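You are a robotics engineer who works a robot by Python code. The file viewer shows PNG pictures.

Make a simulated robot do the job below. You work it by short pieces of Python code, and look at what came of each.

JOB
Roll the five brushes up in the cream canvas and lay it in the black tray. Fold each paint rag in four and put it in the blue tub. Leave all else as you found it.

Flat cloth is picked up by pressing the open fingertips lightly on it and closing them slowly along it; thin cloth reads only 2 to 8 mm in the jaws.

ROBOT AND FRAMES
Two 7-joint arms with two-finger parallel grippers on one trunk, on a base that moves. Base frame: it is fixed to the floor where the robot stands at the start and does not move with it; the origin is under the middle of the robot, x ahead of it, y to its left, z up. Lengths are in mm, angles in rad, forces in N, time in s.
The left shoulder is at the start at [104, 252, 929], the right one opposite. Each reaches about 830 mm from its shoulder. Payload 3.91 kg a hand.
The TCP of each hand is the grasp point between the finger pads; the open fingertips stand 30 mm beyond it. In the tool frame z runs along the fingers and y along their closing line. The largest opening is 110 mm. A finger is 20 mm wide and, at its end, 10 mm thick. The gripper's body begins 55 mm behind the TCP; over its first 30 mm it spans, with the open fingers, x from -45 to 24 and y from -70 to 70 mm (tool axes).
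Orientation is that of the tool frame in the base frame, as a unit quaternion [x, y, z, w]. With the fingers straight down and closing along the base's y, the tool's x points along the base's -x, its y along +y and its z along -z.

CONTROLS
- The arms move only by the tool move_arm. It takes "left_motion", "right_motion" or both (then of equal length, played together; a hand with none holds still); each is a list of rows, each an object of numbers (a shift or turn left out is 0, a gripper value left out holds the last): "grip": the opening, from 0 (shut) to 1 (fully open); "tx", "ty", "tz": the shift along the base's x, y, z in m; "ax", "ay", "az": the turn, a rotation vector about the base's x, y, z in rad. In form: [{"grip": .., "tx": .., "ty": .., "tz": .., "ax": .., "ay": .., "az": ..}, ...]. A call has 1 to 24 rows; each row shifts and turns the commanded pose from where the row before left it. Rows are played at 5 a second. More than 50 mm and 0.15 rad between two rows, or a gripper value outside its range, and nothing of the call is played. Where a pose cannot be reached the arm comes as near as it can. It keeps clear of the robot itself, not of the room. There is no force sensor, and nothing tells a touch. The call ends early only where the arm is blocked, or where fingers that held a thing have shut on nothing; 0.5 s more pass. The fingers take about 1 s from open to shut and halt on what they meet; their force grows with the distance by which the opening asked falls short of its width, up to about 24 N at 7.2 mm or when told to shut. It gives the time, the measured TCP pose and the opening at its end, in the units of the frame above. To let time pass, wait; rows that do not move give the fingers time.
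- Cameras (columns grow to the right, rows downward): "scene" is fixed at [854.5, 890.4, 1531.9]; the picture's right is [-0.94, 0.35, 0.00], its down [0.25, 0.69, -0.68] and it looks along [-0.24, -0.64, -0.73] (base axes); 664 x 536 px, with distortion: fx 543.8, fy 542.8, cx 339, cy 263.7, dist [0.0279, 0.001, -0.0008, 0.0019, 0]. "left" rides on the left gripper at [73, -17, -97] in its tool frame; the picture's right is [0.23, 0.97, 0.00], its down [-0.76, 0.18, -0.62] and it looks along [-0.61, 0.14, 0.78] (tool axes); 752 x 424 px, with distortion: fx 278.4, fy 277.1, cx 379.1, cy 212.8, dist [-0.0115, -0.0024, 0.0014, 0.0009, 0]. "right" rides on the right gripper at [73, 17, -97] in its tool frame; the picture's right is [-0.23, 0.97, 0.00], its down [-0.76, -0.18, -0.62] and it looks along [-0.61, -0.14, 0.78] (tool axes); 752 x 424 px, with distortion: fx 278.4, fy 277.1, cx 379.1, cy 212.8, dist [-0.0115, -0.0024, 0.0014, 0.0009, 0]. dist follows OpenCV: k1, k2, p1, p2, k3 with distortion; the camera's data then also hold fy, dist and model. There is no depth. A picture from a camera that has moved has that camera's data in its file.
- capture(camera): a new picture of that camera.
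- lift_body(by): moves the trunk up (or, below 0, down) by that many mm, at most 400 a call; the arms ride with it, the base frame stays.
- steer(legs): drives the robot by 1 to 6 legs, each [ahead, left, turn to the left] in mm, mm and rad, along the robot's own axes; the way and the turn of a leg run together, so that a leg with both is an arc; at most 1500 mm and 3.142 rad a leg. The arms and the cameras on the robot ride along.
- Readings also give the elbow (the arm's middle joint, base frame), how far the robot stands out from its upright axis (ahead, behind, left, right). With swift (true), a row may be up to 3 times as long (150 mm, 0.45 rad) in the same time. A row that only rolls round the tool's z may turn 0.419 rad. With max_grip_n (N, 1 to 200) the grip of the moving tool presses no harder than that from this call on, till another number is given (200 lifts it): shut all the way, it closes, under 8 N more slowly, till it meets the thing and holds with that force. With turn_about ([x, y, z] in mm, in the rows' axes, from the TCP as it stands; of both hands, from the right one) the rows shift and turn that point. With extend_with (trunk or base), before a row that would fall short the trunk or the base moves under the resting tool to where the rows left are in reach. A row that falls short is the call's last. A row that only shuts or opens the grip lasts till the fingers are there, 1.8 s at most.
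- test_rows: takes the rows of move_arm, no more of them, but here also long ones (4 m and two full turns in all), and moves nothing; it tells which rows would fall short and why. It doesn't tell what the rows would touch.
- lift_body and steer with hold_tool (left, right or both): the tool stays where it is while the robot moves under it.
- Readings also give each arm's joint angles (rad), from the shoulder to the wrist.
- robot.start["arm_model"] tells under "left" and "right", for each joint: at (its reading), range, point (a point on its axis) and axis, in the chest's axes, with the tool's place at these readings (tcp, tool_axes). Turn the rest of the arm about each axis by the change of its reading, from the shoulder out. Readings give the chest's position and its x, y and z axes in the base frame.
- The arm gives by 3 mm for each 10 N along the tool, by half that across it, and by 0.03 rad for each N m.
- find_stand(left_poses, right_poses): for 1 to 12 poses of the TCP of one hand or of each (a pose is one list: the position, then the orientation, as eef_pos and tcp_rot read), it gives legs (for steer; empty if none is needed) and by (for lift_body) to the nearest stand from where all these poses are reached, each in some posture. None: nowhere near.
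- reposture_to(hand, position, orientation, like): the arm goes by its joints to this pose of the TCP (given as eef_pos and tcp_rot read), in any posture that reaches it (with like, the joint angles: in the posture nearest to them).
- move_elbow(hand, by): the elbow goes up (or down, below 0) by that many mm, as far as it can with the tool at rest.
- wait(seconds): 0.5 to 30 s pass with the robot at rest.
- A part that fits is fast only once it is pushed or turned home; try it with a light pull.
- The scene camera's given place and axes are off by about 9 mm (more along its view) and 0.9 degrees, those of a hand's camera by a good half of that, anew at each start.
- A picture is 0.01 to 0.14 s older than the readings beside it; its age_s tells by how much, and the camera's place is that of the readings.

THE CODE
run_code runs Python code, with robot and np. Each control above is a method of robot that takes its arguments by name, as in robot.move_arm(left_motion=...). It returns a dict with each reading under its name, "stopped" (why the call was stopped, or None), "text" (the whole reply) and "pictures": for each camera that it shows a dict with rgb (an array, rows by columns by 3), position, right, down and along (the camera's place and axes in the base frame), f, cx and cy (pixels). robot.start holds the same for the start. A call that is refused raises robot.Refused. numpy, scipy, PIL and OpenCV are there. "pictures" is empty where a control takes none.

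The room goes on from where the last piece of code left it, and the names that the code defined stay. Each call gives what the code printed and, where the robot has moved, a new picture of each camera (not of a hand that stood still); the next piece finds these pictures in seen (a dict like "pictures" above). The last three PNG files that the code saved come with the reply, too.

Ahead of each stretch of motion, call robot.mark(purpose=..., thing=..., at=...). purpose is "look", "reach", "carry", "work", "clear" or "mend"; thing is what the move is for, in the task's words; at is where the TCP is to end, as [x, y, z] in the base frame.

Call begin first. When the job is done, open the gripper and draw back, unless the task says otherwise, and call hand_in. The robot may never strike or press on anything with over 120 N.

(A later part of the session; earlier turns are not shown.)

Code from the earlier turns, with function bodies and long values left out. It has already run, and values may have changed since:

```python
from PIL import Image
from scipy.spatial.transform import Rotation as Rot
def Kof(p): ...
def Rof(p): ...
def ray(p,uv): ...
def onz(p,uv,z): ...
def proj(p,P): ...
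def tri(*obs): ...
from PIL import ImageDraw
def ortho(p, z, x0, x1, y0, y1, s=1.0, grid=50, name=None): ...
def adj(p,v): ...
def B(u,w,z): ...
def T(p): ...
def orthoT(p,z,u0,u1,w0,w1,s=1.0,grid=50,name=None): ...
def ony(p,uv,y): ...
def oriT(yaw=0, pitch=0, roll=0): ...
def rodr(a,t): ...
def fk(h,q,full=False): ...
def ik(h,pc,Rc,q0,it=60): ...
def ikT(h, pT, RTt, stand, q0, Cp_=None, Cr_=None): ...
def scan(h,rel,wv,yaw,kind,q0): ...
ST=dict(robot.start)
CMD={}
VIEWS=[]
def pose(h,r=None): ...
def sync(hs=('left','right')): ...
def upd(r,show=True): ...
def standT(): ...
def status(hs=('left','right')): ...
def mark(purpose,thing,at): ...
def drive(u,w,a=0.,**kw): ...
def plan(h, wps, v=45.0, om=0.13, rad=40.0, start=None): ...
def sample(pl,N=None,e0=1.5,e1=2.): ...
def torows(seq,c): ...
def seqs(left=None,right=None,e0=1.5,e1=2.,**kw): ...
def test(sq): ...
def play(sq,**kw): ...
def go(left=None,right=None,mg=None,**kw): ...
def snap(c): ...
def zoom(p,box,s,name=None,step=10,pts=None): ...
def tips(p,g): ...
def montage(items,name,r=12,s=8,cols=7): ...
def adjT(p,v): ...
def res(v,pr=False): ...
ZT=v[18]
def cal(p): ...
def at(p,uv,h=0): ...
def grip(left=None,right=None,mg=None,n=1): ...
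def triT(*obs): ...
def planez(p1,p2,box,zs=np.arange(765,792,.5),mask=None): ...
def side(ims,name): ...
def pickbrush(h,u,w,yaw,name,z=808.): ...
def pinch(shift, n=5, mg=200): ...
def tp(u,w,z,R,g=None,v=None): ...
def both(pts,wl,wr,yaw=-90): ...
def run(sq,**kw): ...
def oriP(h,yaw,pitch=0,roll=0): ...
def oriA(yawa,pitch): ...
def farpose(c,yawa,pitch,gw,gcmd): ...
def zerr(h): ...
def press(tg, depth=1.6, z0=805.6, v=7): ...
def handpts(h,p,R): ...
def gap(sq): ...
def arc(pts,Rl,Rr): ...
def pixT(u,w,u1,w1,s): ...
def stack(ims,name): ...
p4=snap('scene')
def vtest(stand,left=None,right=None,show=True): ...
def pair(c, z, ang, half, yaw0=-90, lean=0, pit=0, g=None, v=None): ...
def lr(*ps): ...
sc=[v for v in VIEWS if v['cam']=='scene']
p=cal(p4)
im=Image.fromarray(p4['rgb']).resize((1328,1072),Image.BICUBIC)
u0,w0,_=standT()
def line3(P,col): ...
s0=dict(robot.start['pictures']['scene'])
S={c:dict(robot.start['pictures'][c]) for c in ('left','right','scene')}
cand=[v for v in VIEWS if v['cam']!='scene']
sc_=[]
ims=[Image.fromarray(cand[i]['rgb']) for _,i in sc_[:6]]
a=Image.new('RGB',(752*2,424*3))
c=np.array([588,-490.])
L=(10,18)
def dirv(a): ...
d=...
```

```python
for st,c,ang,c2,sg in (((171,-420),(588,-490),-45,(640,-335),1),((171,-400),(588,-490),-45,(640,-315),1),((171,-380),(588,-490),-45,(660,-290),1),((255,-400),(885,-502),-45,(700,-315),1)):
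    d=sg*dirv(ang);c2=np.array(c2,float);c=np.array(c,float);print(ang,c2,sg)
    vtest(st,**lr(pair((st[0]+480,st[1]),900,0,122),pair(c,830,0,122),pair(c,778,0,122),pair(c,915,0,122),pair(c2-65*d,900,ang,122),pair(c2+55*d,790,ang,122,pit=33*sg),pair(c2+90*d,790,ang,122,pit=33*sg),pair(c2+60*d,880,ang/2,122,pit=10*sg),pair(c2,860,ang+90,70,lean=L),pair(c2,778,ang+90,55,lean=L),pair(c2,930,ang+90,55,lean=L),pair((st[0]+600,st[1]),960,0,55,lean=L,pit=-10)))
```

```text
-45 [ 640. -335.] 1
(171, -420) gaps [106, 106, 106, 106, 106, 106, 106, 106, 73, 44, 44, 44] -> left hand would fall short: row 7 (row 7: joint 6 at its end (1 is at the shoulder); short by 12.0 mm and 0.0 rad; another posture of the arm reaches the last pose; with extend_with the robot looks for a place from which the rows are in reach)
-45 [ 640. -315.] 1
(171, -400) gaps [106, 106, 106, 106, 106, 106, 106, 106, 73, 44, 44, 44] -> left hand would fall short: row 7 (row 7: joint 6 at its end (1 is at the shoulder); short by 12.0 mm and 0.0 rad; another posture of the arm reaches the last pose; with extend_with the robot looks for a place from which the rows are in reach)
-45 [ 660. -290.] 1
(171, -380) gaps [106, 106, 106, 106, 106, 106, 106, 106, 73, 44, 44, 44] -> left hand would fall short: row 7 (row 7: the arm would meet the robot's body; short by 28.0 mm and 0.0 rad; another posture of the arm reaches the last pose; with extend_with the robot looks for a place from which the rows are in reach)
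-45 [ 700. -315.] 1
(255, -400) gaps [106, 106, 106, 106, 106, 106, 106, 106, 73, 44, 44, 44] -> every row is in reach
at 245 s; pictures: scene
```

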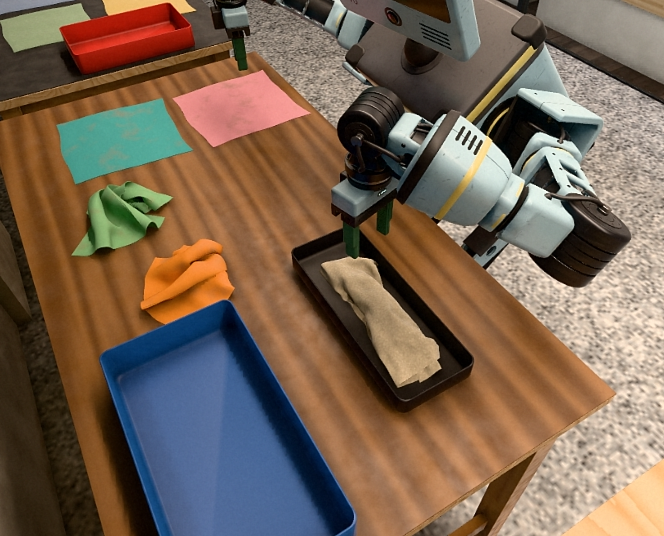

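```python
mark('reach','pink paint rag',(585,-368,880))
r=drive(171,-400);print(r['stopped']);status()
P=pair((587,-491),860,1.6,124,g=38)
sq=seqs(left=[P['left']],right=[P['right']],v=45)
print(len(sq['left']),gap(sq))
k=len(sq['left'])*5//10
t=test(sq);print(t)
if t.strip()=='every row is in reach':
    play(sq);status()
ps={c:snap(c) for c in ('scene','left','right')}
side([orthoT(cal(ps[c]),779,420,760,-660,-320,1.7,20) for c in ('left','right')],'a.png')
```

```text
None
left at [ 654.6 -116.   942.4] err [0. 0. 0.] rot err [0. 0. 0.] w 60.8 q [ 2.64  0.95 -1.43  1.85  1.94 -1.93 -0.32] elb [ 476.  106. 1015.]
right at [ 598.8 -723.6  959.5] err [0. 0. 0.] rot err [0. 0. 0.] w 38.5 q [ 2.71  1.12 -1.4   1.99 -1.12  2.   -1.89] elb [ 426. -937. 1009.]
t 248.1 stand [ 168.434 -397.42    -0.   ] chest [ 259.4 -397.8  942.9]
12 110
every row is in reach
left at [ 584.6 -367.   889.7] err [ 0.8  0.1 -0.3] rot err [0.001 0.002 0.   ] w 38.4 q [ 2.6   0.35 -1.45  1.95  1.96 -1.67  0.1 ] elb [ 579.  -62. 1039.]
right at [ 590.7 -614.5  889.5] err [ 0.2  0.5 -0.5] rot err [-0.002  0.004  0.   ] w 38.5 q [ 2.72  0.92 -1.59  2.17 -1.14  1.7  -0.32] elb [ 477. -897. 1029.]
t 250.8 stand [ 168.379 -397.715   -0.   ] chest [ 259.6 -398.2  942.2]
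at 251 s; pictures: scene, right, left, a.png
```

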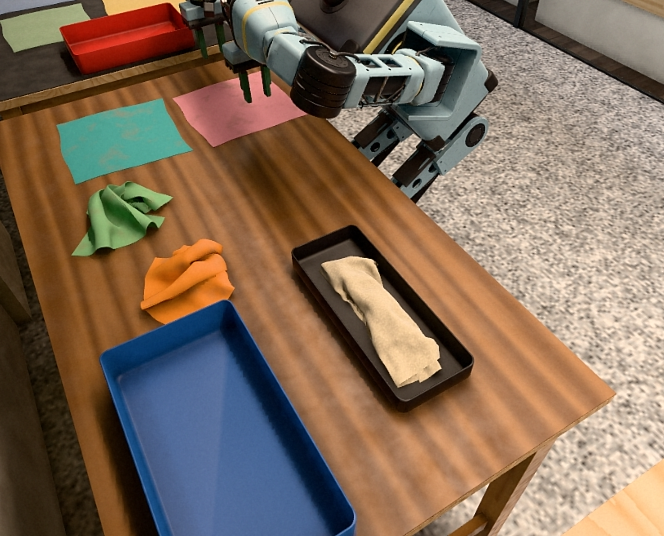

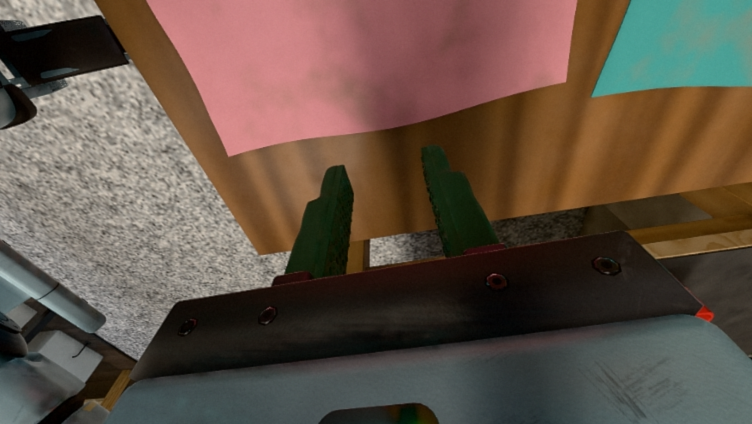

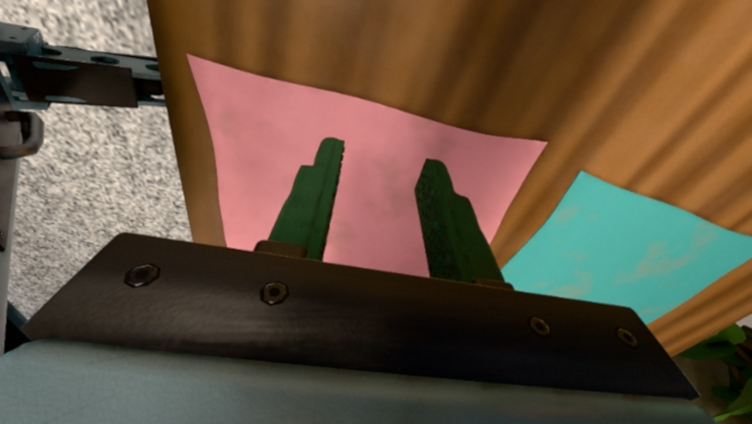

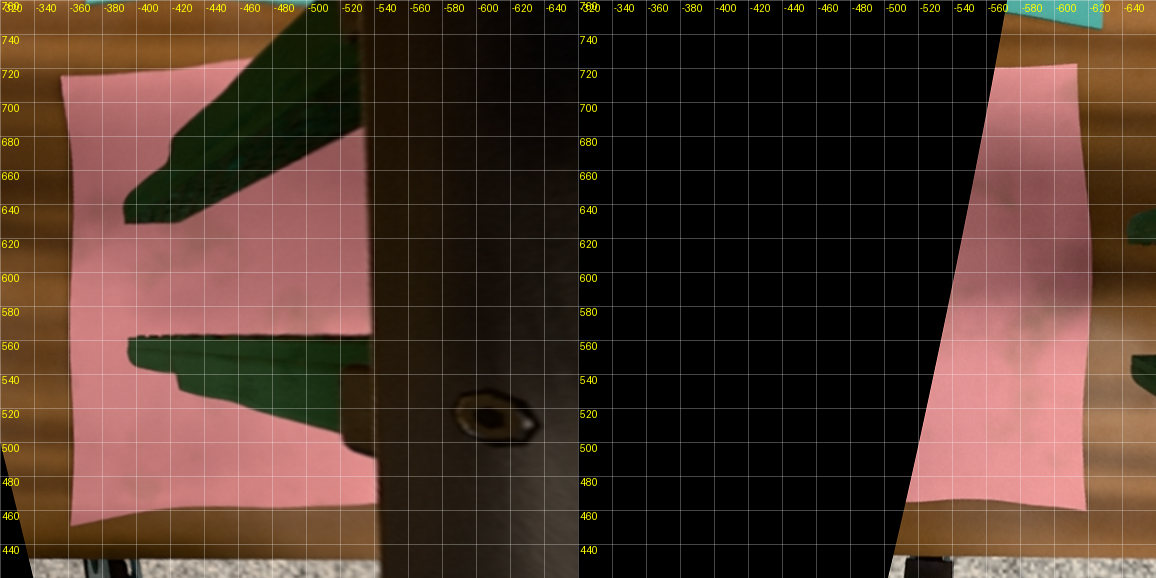

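```python
def pinch_pair(c,ang,half,g,lean=0,depth=1.6,zh=795,n=5):
    P=pair(c,zh,ang,half,lean=lean,g=g);Q=pair(c,777.5,ang,half,lean=lean,g=g)
    run(seqs(left=[P['left']],right=[P['right']],v=30))
    ll=lean if np.ndim(lean) else (lean,lean)
    z0={h:Q[h][0][2]+10*np.sin(np.radians(l))-1.5 for h,l in zip(('left','right'),ll)}
    base={h:np.clip(zerr(h),-.3,1.) for h in Q}
    run(seqs(**{h:[((Q[h][0][0],Q[h][0][1],z0[h]),None,None)] for h in Q},v=7))
    for k in range(3):
        d={h:zerr(h)-base[h] for h in Q};print('give',{h:round(x,1) for h,x in d.items()},'z',{h:round(pose(h)[0][2],1) for h in Q})
        todo={h:x for h,x in d.items() if x<depth*.55 or x>depth+2.2}
        if not todo: break
        play({h:[[CMD[h][0]+[0,0,x-depth],CMD[h][1],CMD[h][2]]] for h,x in todo.items()})
    pinch({h:(0,0,0) for h in Q},n=n);status()
def look(box=None,s=5):
    global ps
    ps={c:snap(c) for c in ('scene','left','right')}
    if box: zoom(ps['scene'],box,s,'a.png',step=0)
    return ps
mark('reach','pink paint rag',(586,-370,807))
pinch_pair((589,-491.5),1.4,121,38)
look((150,30,330,170));
```

```text
give {'left': np.float64(3.3), 'right': np.float64(2.7)} z {'left': np.float64(809.0), 'right': np.float64(808.4)}
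left at [ 586.2 -370.7  809. ] err [-0.1 -0.1  3. ] rot err [-0.004 -0.005  0.001] w 2.7 q [ 2.47  0.35 -1.56  2.02  1.79 -1.55  0.13] elb [591. -61. 997.]
right at [ 591.  -612.5  808.3] err [-1.  -0.   2.3] rot err [ 0.002 -0.    -0.002] w 2.7 q [ 2.59  0.94 -1.7   2.27 -1.34  1.55 -0.28] elb [ 484. -902.  996.]
t 255.6 stand [ 168.379 -397.715   -0.   ] chest [ 259.  -398.1  941.6]
at 256 s; pictures: scene, right, left, a.png
```

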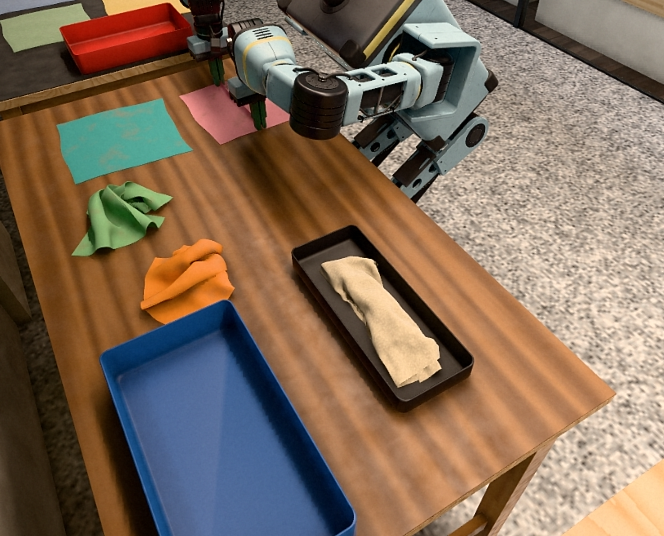

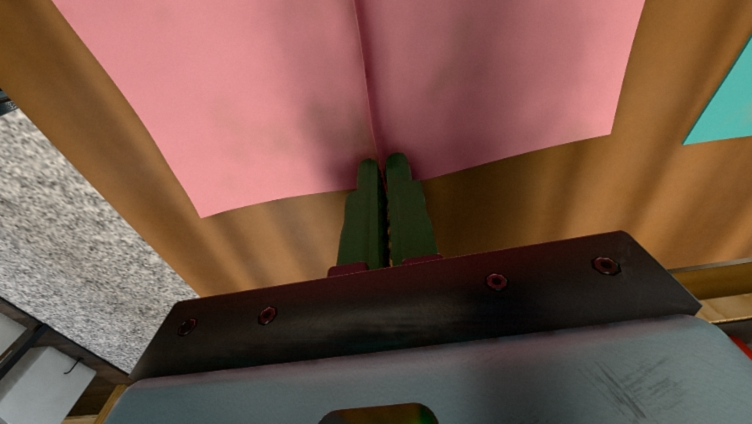

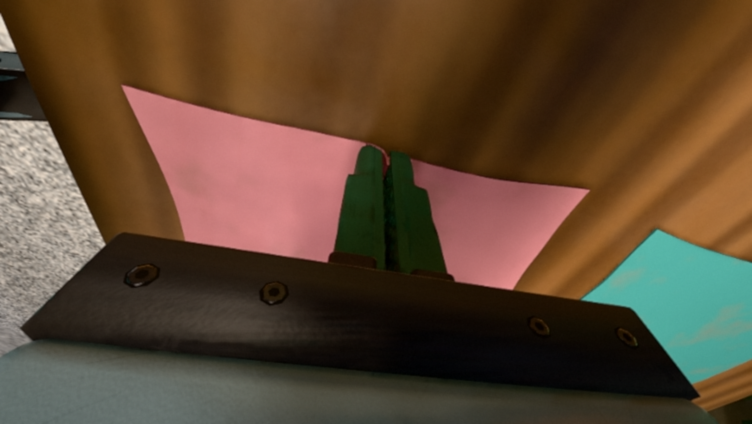

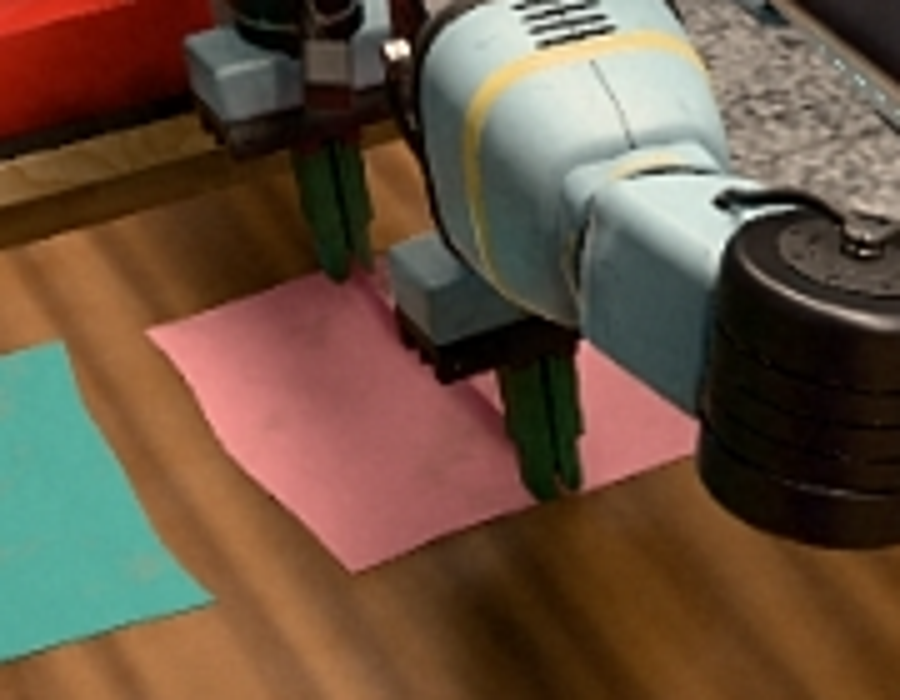

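```python
KEYS=('u','w','z','ang','half','ll','lr','pit','g')
def pv(s): return pair((s[0],s[1]),s[2],s[3],s[4],lean=(s[5],s[6]),pit=s[7],g=s[8])
def ppath(s0,wps,v=40.,rad=30.,e0=1.5,e1=2.,om=.12):
    S=[np.array([s0[k] for k in KEYS],float)];V=[];cur=dict(s0)
    for w in wps:
        w=dict(w);V.append(w.pop('v',v))
        if 'c' in w: w['u'],w['w']=w.pop('c')
        cur.update(w);S.append(np.array([cur[k] for k in KEYS],float))
    S=np.array(S);n=len(wps);K=40;t=np.linspace(0,n,n*K+1)
    lin=lambda tt:np.stack([np.interp(tt,np.arange(n+1),S[:,j]) for j in range(len(KEYS))],-1)
    X=lin(t);L=np.linalg.norm(np.diff(S[:,:3],axis=0),axis=1)
    for i in range(1,n):
        if min(L[i-1],L[i])<1e-3: continue
        a=min(rad/L[i-1],.5);b=min(rad/L[i],.5);m=(t>=i-a)&(t<=i+b)
        ff=np.where(t[m]<i,.5*(t[m]-(i-a))/a,.5+.5*(t[m]-i)/b)[:,None]
        X[m,:8]=((1-ff)**2*lin(i-a)+2*ff*(1-ff)*S[i]+ff*ff*lin(i+b))[:,:8]
    H=[pv(x) for x in X];ds=[]
    for i in range(len(X)-1):
        ds.append(max(max(np.linalg.norm(H[i+1][h][0]-H[i][h][0])/V[i//K],Rot.from_matrix(H[i+1][h][1]@H[i][h][1].T).magnitude()/om) for h in ('left','right'))+1e-7)
        ds[-1]=max(ds[-1],abs(X[i+1,8]-X[i,8])/12)
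    Sx=np.r_[0,np.cumsum(ds)];N=int(np.ceil(Sx[-1]+(e0+e1)/2))
    tt=np.linspace(0,N,N*20+1);vel=np.minimum.reduce([np.ones_like(tt),(tt+1e-3)/e0,(N-tt+1e-3)/e1])
    cc=np.r_[0,np.cumsum((vel[1:]+vel[:-1])/2)];s=(cc/cc[-1]*Sx[-1])[20::20]
    rows=[pv([np.interp(x,Sx,X[:,j]) for j in range(len(KEYS))]) for x in s]
    return {h:[[r[h][0],r[h][1],float(r[h][2])] for r in rows] for h in ('left','right')},cur
def prun(wps,**kw):
    global PS
    sq,cur=ppath(PS,wps,**kw);print('rows',len(sq['left']),'gap',gap(sq));run(sq);PS=cur
PS=dict(u=589,w=-491.5,z=778,ang=1.4,half=121,ll=0,lr=0,pit=0,g=0)
c2=np.array([622,-308.]);d=dirv(-45)
mark('work','pink paint rag',(*(c2-85*d+121*dirv(45)),940))
prun([dict(z=920,v=28),dict(c=c2-100*d,z=915,ang=-45,v=32)]);status()
look((170,40,390,220),4);
```

```text
rows 17 gap 104
right hand would fall short: row 13, 14, 15, 16 (row 13: the arm would meet the robot's body; short by 9.0 mm and 0.017 rad; the last pose is in reach with the trunk moved by 250.0 mm; with extend_with the robot looks for a place from which the rows are in reach)
Traceback (most recent call last):
  File "code99", line 32, in <module>
    prun([dict(z=920,v=28),dict(c=c2-100*d,z=915,ang=-45,v=32)]);status()
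    ~~~~^^^^^^^^^^^^^^^^^^^^^^^^^^^^^^^^^^^^^^^^^^^^^^^^^^^^^^^^
  File "code99", line 28, in prun
    sq,cur=ppath(PS,wps,**kw);print('rows',len(sq['left']),'gap',gap(sq));run(sq);PS=cur
                                                                          ~~~^^^^
  File "code46", line 5, in run
    if t.strip()!='every row is in reach': print(t);raise RuntimeError('not in reach')
                                                    ^^^^^^^^^^^^^^^^^^^^^^^^^^^^^^^^^^
RuntimeError: not in reach
at 256 s; pictures: scene
```

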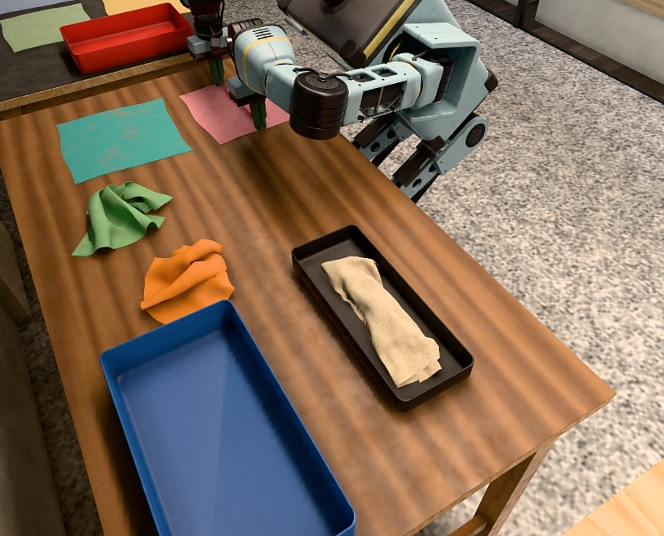

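```python
def lay_wps(c2,ang,hang=113,pit0=10,pit1=33,zt=ZT):
    d=dirv(ang)
    return [dict(c=c2-84*d,z=zt+hang+18,ang=ang,pit=pit0,v=32),dict(c=c2-60*d,z=zt+hang-4,pit=pit0+3,v=20),dict(c=c2+10*d,z=zt+42,pit=(pit0+pit1)/2+4,v=22),dict(c=c2+52*d,z=zt+13,pit=pit1,v=16)]
for c2,ang in (((645,-325),-42),((640,-320),-38),((655,-330),-45)):
    c2=np.array(c2,float)
    sq,cur=ppath(PS,[dict(z=918,v=28)]+lay_wps(c2,ang));print(len(sq['left']),gap(sq),test(sq)[:300])
```

```text
24 104 every row is in reach
24 104 every row is in reach
24 104 every row is in reach
at 256 s; pictures: scene
```

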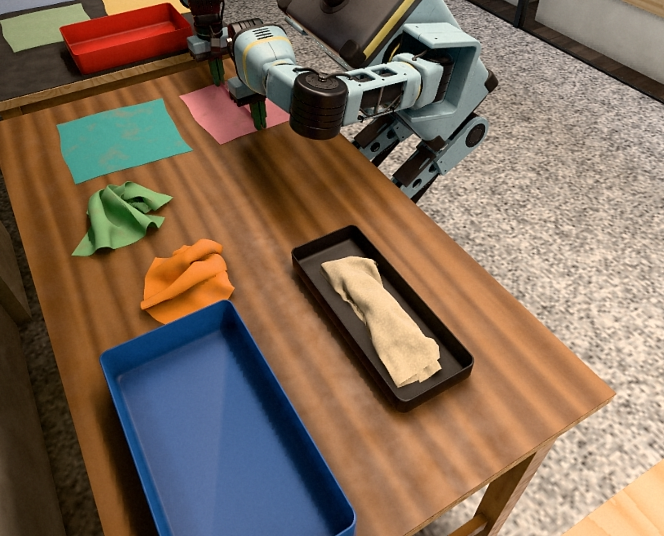

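```python
c2=np.array([645,-325.]);ang=-42;LW=lay_wps(c2,ang)
mark('work','pink paint rag',pair(LW[-1]['c'],790,ang,121,pit=33)['left'][0])
prun([dict(z=918,v=28),LW[0]]);status()
look((170,40,390,220),4);
```

```text
rows 15 gap 104
left at [ 668.1 -182.1  937.8] err [ 0.5  0.4 -0.1] rot err [ 0.003 -0.003 -0.004] w 2.7 q [ 2.62  0.68 -1.47  1.71  1.97 -2.02 -1.19] elb [ 533.   40. 1031.]
right at [ 505.3 -361.7  937.1] err [-0.2  0.5 -0.9] rot err [ 0.002 -0.004 -0.001] w 2.7 q [ 2.69  0.19 -1.35  1.92 -0.97  1.54  0.97] elb [ 574. -685. 1074.]
t 259.1 stand [ 168.379 -397.715   -0.   ] chest [ 259.5 -398.3  942.7]
at 260 s; pictures: scene, right, left, a.png
```

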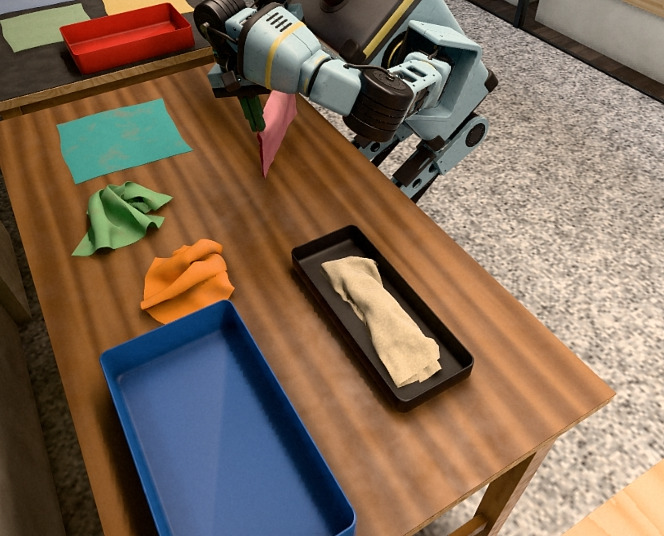

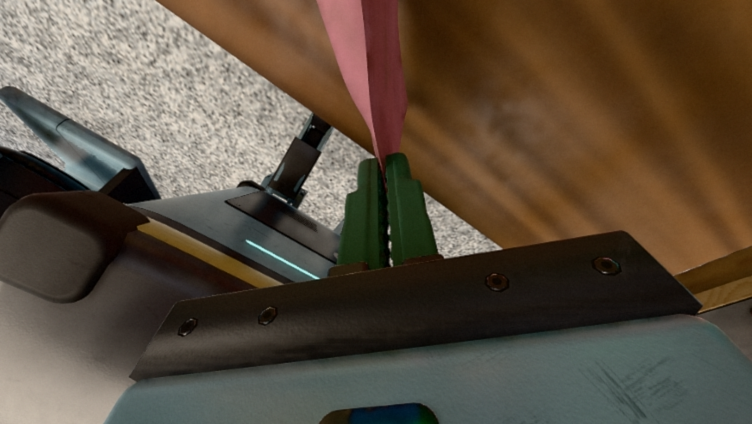

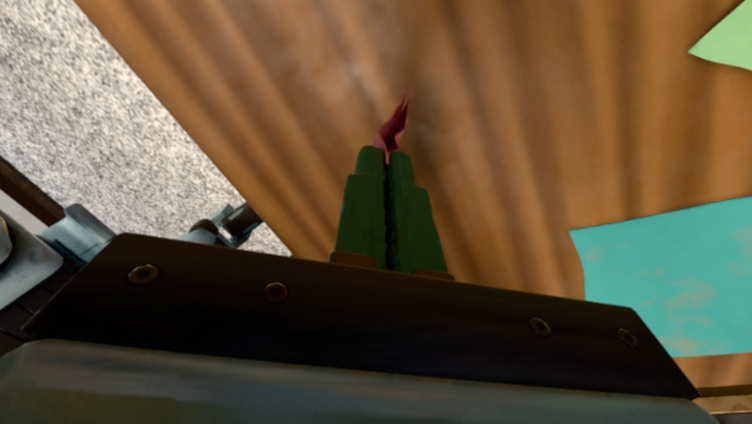

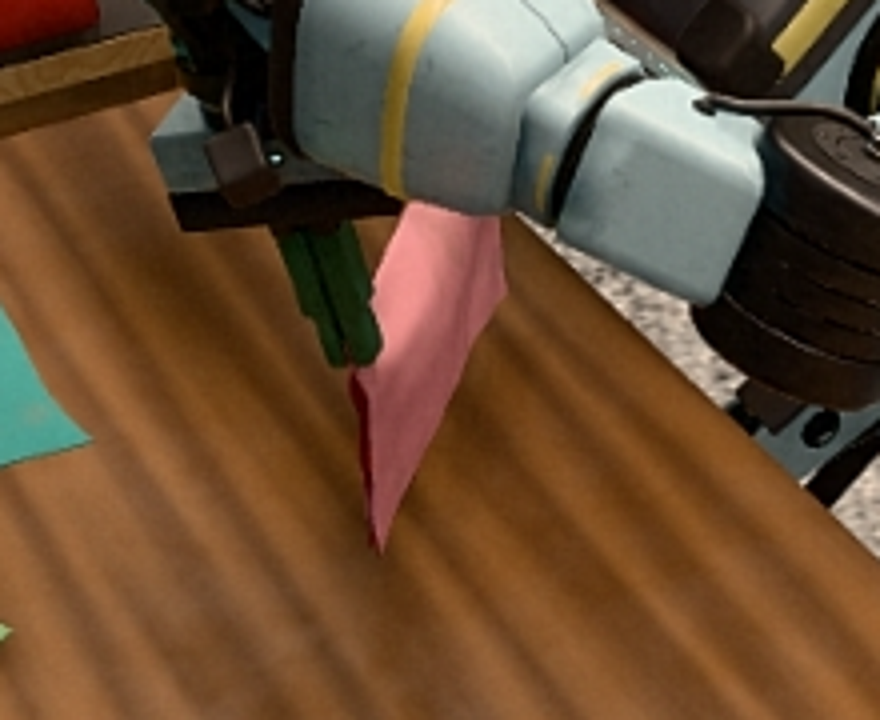

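```python
prun(LW[1:],rad=20);status()
look((170,40,390,220),4)
def release_wps(ang,g=20,dist=34,up=22):
    d=dirv(ang);c=np.array([PS['u'],PS['w']])
    return [dict(g=g,c=c+2*d,z=PS['z']+2,v=1),dict(c=c+dist*d,z=PS['z']+up,v=16)]
PS['g']=3
mark('clear','pink paint rag',pair(np.array([PS['u'],PS['w']])+34*dirv(ang),812,ang,121,pit=33)['left'][0])
prun(release_wps(ang),rad=2,e0=1,e1=1);status()
look((170,40,390,220),4);
```

```text
rows 12 gap 104
left at [ 776.7 -280.9  815.5] err [-0.2  0.1  0.1] rot err [-0.002 -0.005 -0.005] w 2.7 q [ 2.52 -0.02 -2.08  0.76  2.09 -2.01 -1.64] elb [ 599. -180. 1002.]
right at [ 614.7 -460.7  814.8] err [-0.1 -0.1 -0.8] rot err [-0.002 -0.002 -0.002] w 2.7 q [ 2.24  0.58 -1.42  1.84 -1.02  1.47  0.43] elb [ 568. -809.  930.]
t 262.8 stand [ 168.379 -397.715   -0.   ] chest [ 258.8 -398.1  943.6]
rows 7 gap 104
left hand would fall short: row 6, 7 (row 6: the arm would meet the robot's body; short by 14.0 mm and 0.0 rad; no clear posture reaches the last pose from here; it does with the base 100.0 mm ahead and 0.0 to the left; it does with the tool turned by [0.07, -0.471, -0.209] rad about the base axes; with extend_with the robot looks for a place from which the rows are in reach)
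Traceback (most recent call last):
  File "code102", line 8, in <module>
    prun(release_wps(ang),rad=2,e0=1,e1=1);status()
    ~~~~^^^^^^^^^^^^^^^^^^^^^^^^^^^^^^^^^^
  File "code99", line 28, in prun
    sq,cur=ppath(PS,wps,**kw);print('rows',len(sq['left']),'gap',gap(sq));run(sq);PS=cur
                                                                          ~~~^^^^
  File "code46", line 5, in run
    if t.strip()!='every row is in reach': print(t);raise RuntimeError('not in reach')
                                                    ^^^^^^^^^^^^^^^^^^^^^^^^^^^^^^^^^^
RuntimeError: not in reach
at 263 s; pictures: scene, right, left, a.png
```

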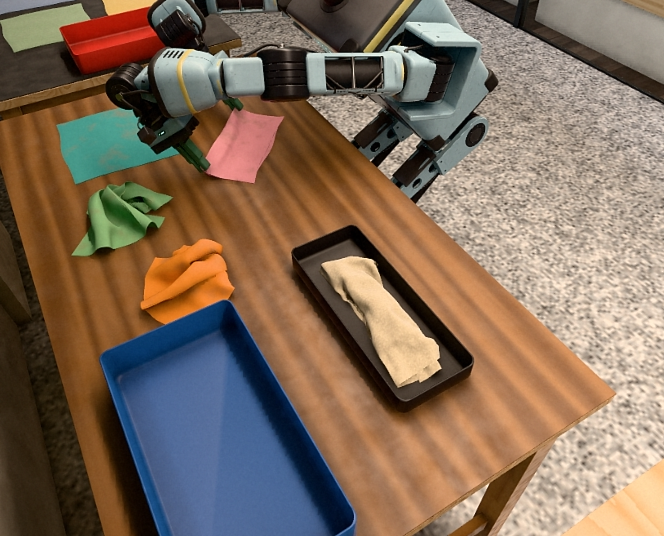

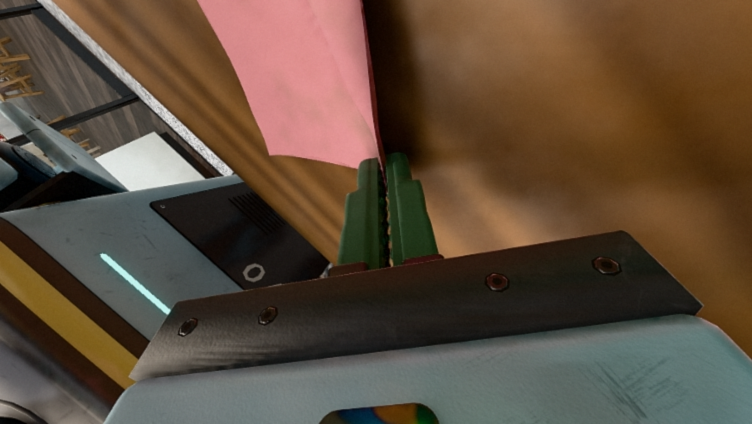

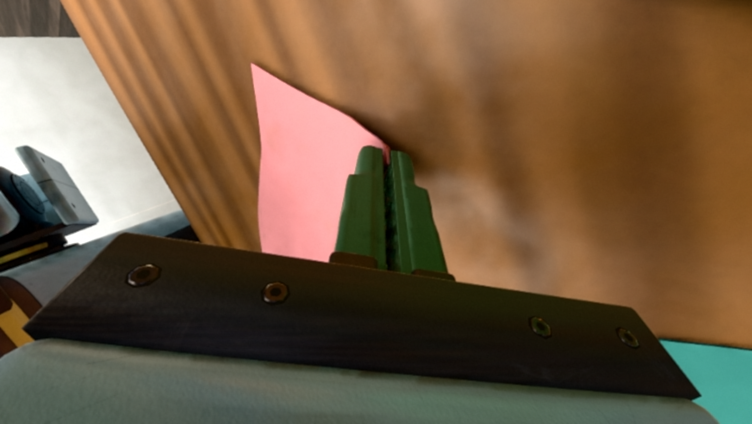

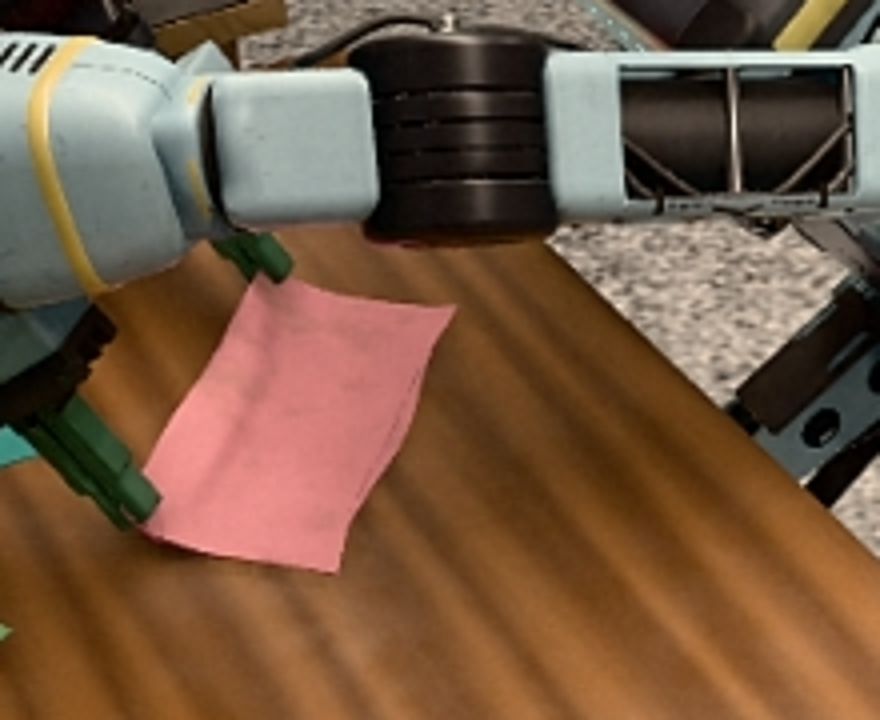

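```python
cc=np.array([PS['u'],PS['w']]);d=dirv(ang)
wps=[dict(g=20,z=PS['z']+2,v=1),dict(c=cc+10*d,half=140,z=PS['z']+14,pit=24,v=14),dict(c=cc-5*d,half=135,z=850,pit=12,g=30,v=30)]
sq,cur=ppath(PS,wps,rad=6,e0=1,e1=1.5);print(len(sq['left']),test(sq))
mark('clear','pink paint rag',sq['left'][-1][0])
prun(wps,rad=6,e0=1,e1=1.5);status()
look((170,40,390,220),4)
side([orthoT(cal(ps[c]),780,470,810,-500,-160,1.5,20) for c in ('scene','left','right')],'b.png')
```

```text
9 every row is in reach
rows 9 gap 104
left at [ 775.8 -260.9  879. ] err [ 0.7 -0.5 -0.3] rot err [-0.003  0.    -0.003] w 28.6 q [ 2.73  0.26 -1.98  1.17  2.1  -1.73 -1.51] elb [ 573.  -86. 1067.]
right at [ 593.7 -460.9  878.6] err [-0.5  0.  -0.7] rot err [ 0.    -0.007 -0.005] w 30.9 q [ 2.5   0.51 -1.42  1.96 -1.12  1.6   0.68] elb [ 571. -786. 1006.]
t 270.0 stand [ 168.379 -397.715   -0.   ] chest [ 259.  -398.1  943.6]
at 270 s; pictures: scene, right, left, a.png, b.png
```

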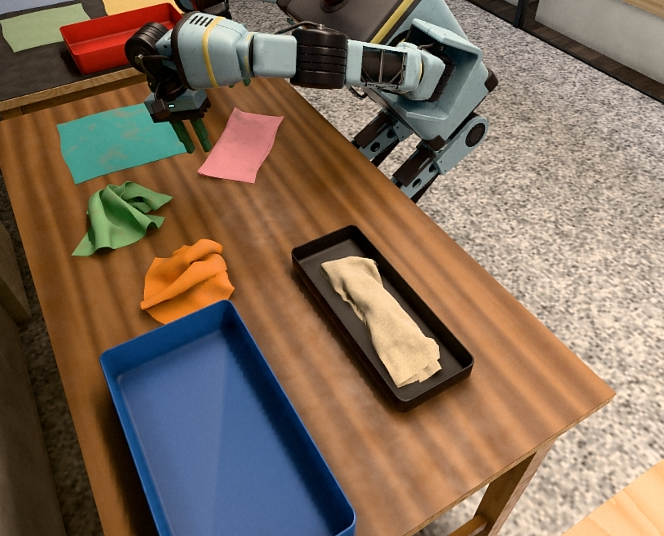

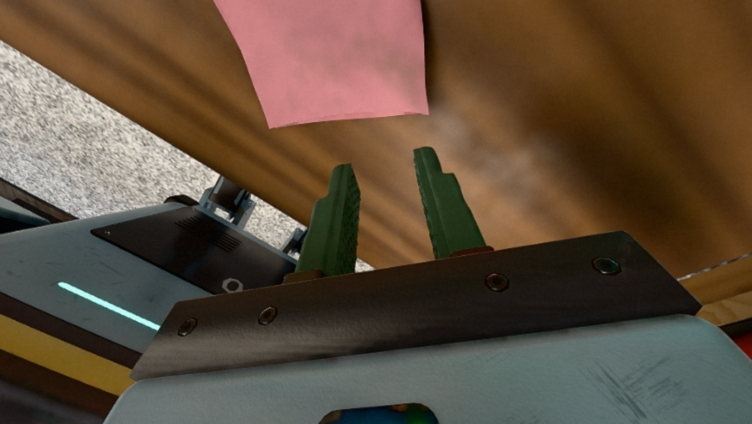

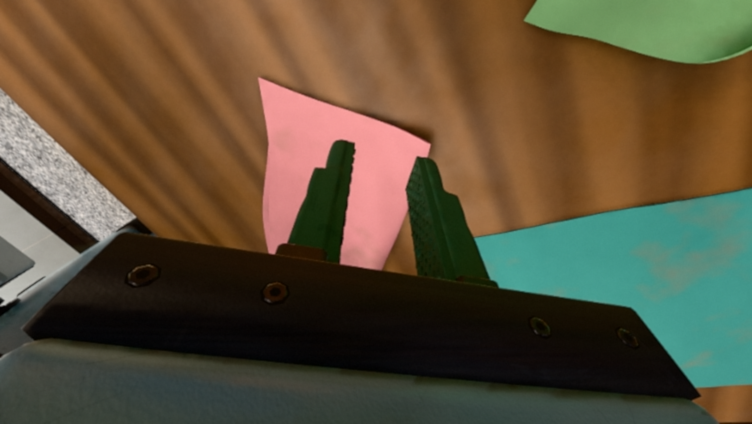

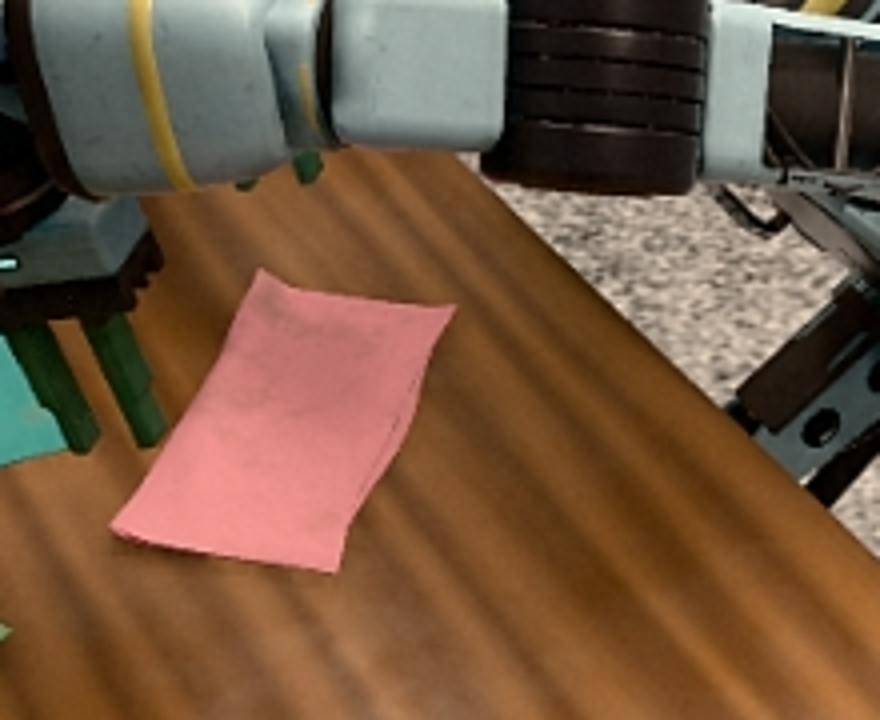

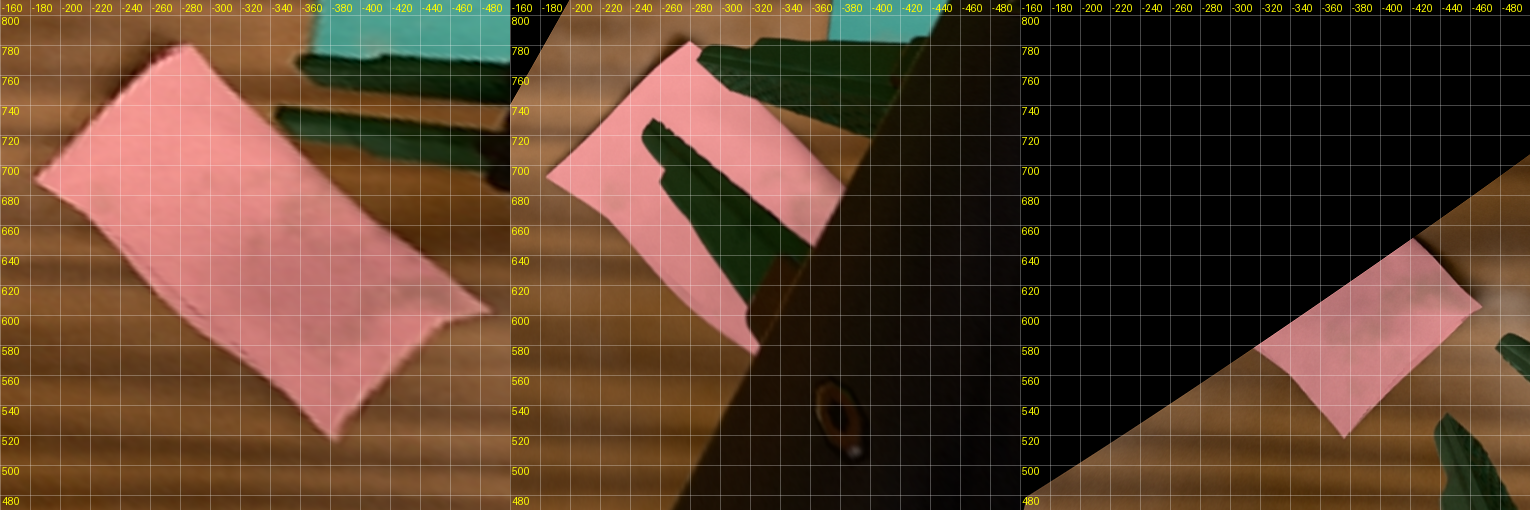

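```python
wps=[dict(c=(660,-332),ang=8,half=92,z=850,ll=6,lr=11,pit=2,g=42,v=40),dict(c=(649,-323),ang=47,half=54,z=815,ll=10,lr=18,pit=0,g=48,v=30)]
mark('reach','pink paint rag',pair((649,-323),779,47,54,lean=(10,18))['left'][0])
prun(wps);status()
look((170,40,390,220),4)
def orthos(z,u0,u1,w0,w1,s,name,cams=('left','right'),pts=()):
    ims=[orthoT(cal(ps[c]),z,u0,u1,w0,w1,s,20) for c in cams]
    for im in ims:
        dd=ImageDraw.Draw(im)
        for P_ in pts:
            if np.ndim(P_)==1:
                x,y=pixT(P_[0],P_[1],u1,w1,s);dd.ellipse([x-3,y-3,x+3,y+3],outline=(0,0,255))
            else: dd.line([pixT(a[0],a[1],u1,w1,s) for a in list(P_)+[P_[0]]],fill=(0,0,255))
    side(ims,name)
def tiprects(c,ang,half,g):
    o=[];d=dirv(ang);n=dirv(ang+90)
    for s in (1,-1):
        for k in (1,-1): o.append([np.array(c)+n*(s*half+a)+d*k*(g/2+b) for a,b in ((-10,0),(10,0),(10,10),(-10,10))])
    return o
orthos(780,490,810,-490,-170,2.2,'b.png',pts=tiprects((649,-323),47,54,48))
```

```text
rows 16 gap 42
left at [ 606.4 -282.6  844.6] err [ 0.5 -0.2  0.1] rot err [ 0.004 -0.001 -0.001] w 48.2 q [ 2.64  0.7  -1.64  2.2   1.79 -1.41  0.75] elb [ 531.   45. 1030.]
right at [ 695.  -365.4  843.2] err [-0.3  0.7 -0.3] rot err [ 0.001 -0.002  0.005] w 47.6 q [ 2.29  0.16 -1.32  1.38 -1.3   1.7  -1.12] elb [ 607. -674.  947.]
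t 273.7 stand [ 168.379 -397.715   -0.   ] chest [ 258.9 -398.   943.8]
at 274 s; pictures: scene, right, left, a.png, b.png
```

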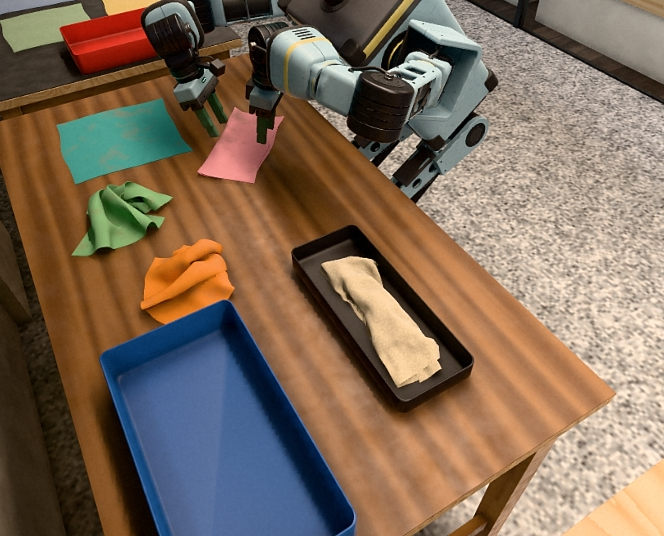

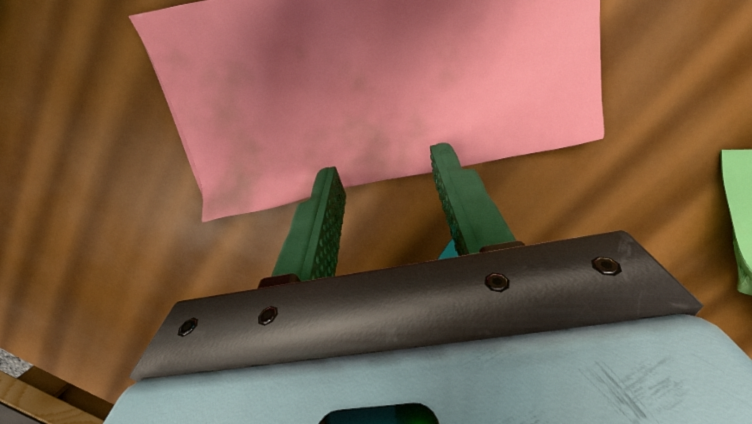

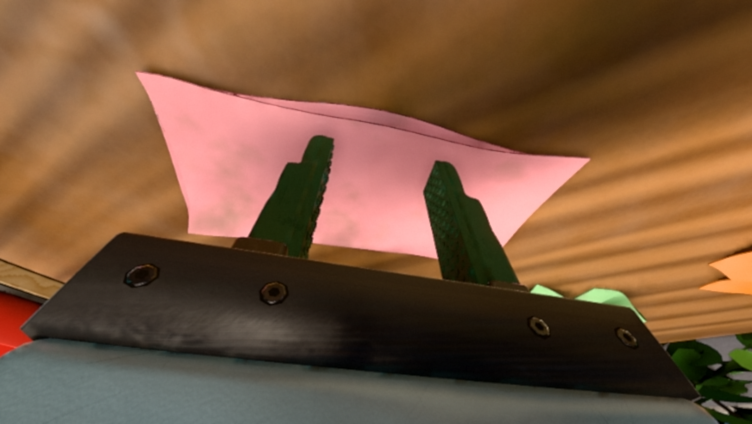

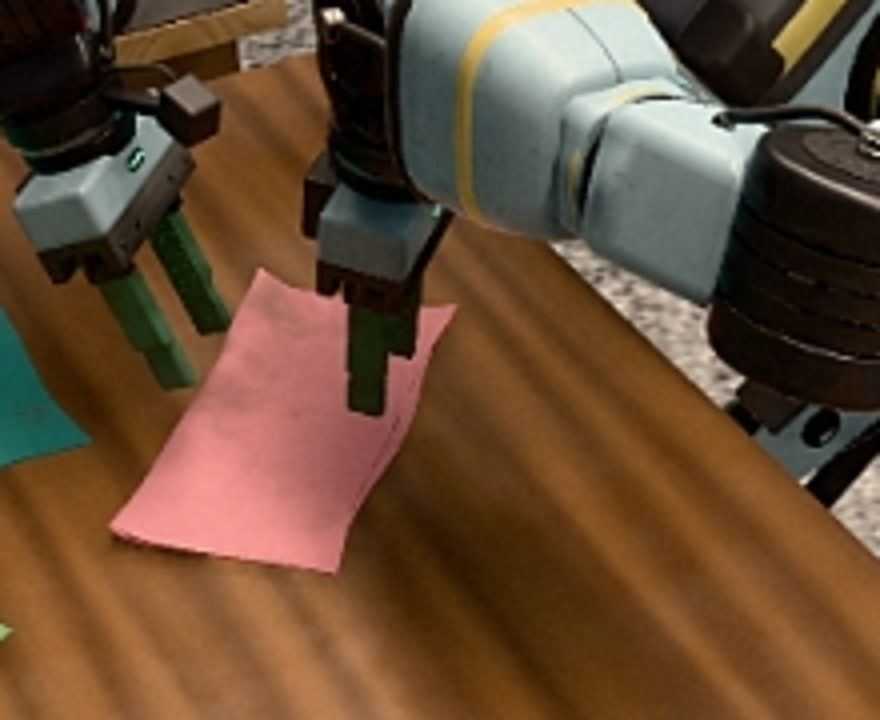

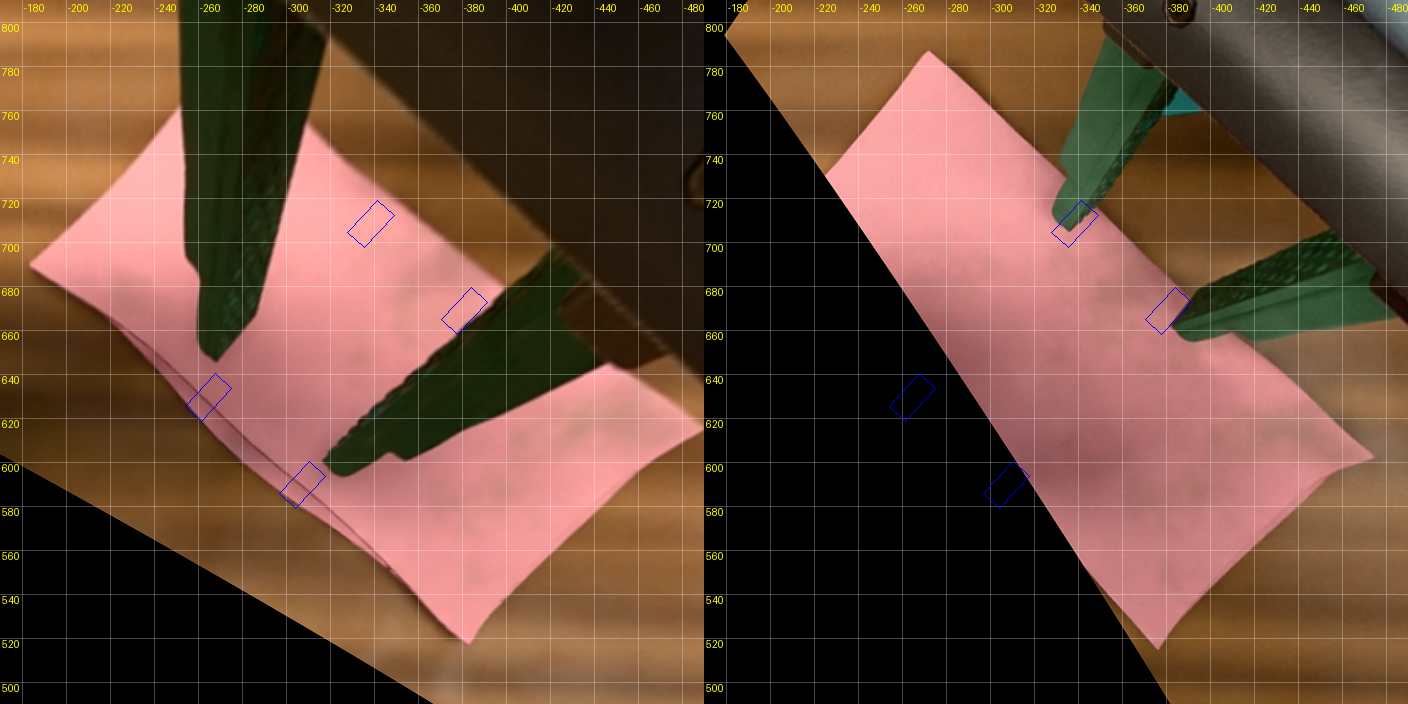

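```python
pinch_pair((647.6,-324.5),47,51,48,lean=(10,19),depth=2.0,zh=800,n=6)
PS.update(u=647.6,w=-324.5,z=780,ang=47,half=51,ll=10,lr=19,pit=0,g=0)
look((170,40,390,220),4);
```

```text
give {'left': np.float64(3.2), 'right': np.float64(1.9)} z {'left': np.float64(810.2), 'right': np.float64(809.2)}
left at [ 607.5 -285.9  810.1] err [0.8 0.  2.8] rot err [-0.001 -0.001 -0.004] w 7.1 q [ 2.57  0.69 -1.67  2.22  1.7  -1.37  0.78] elb [ 538.   42. 1010.]
right at [ 692.  -365.9  809.1] err [-0.1  0.   1.5] rot err [ 0.003 -0.003  0.001] w 7.1 q [ 2.24  0.18 -1.36  1.42 -1.32  1.63 -1.13] elb [ 608. -682.  929.]
t 283.5 stand [ 168.379 -397.715   -0.   ] chest [ 258.9 -398.5  942.7]
at 284 s; pictures: scene, right, left, a.png
```

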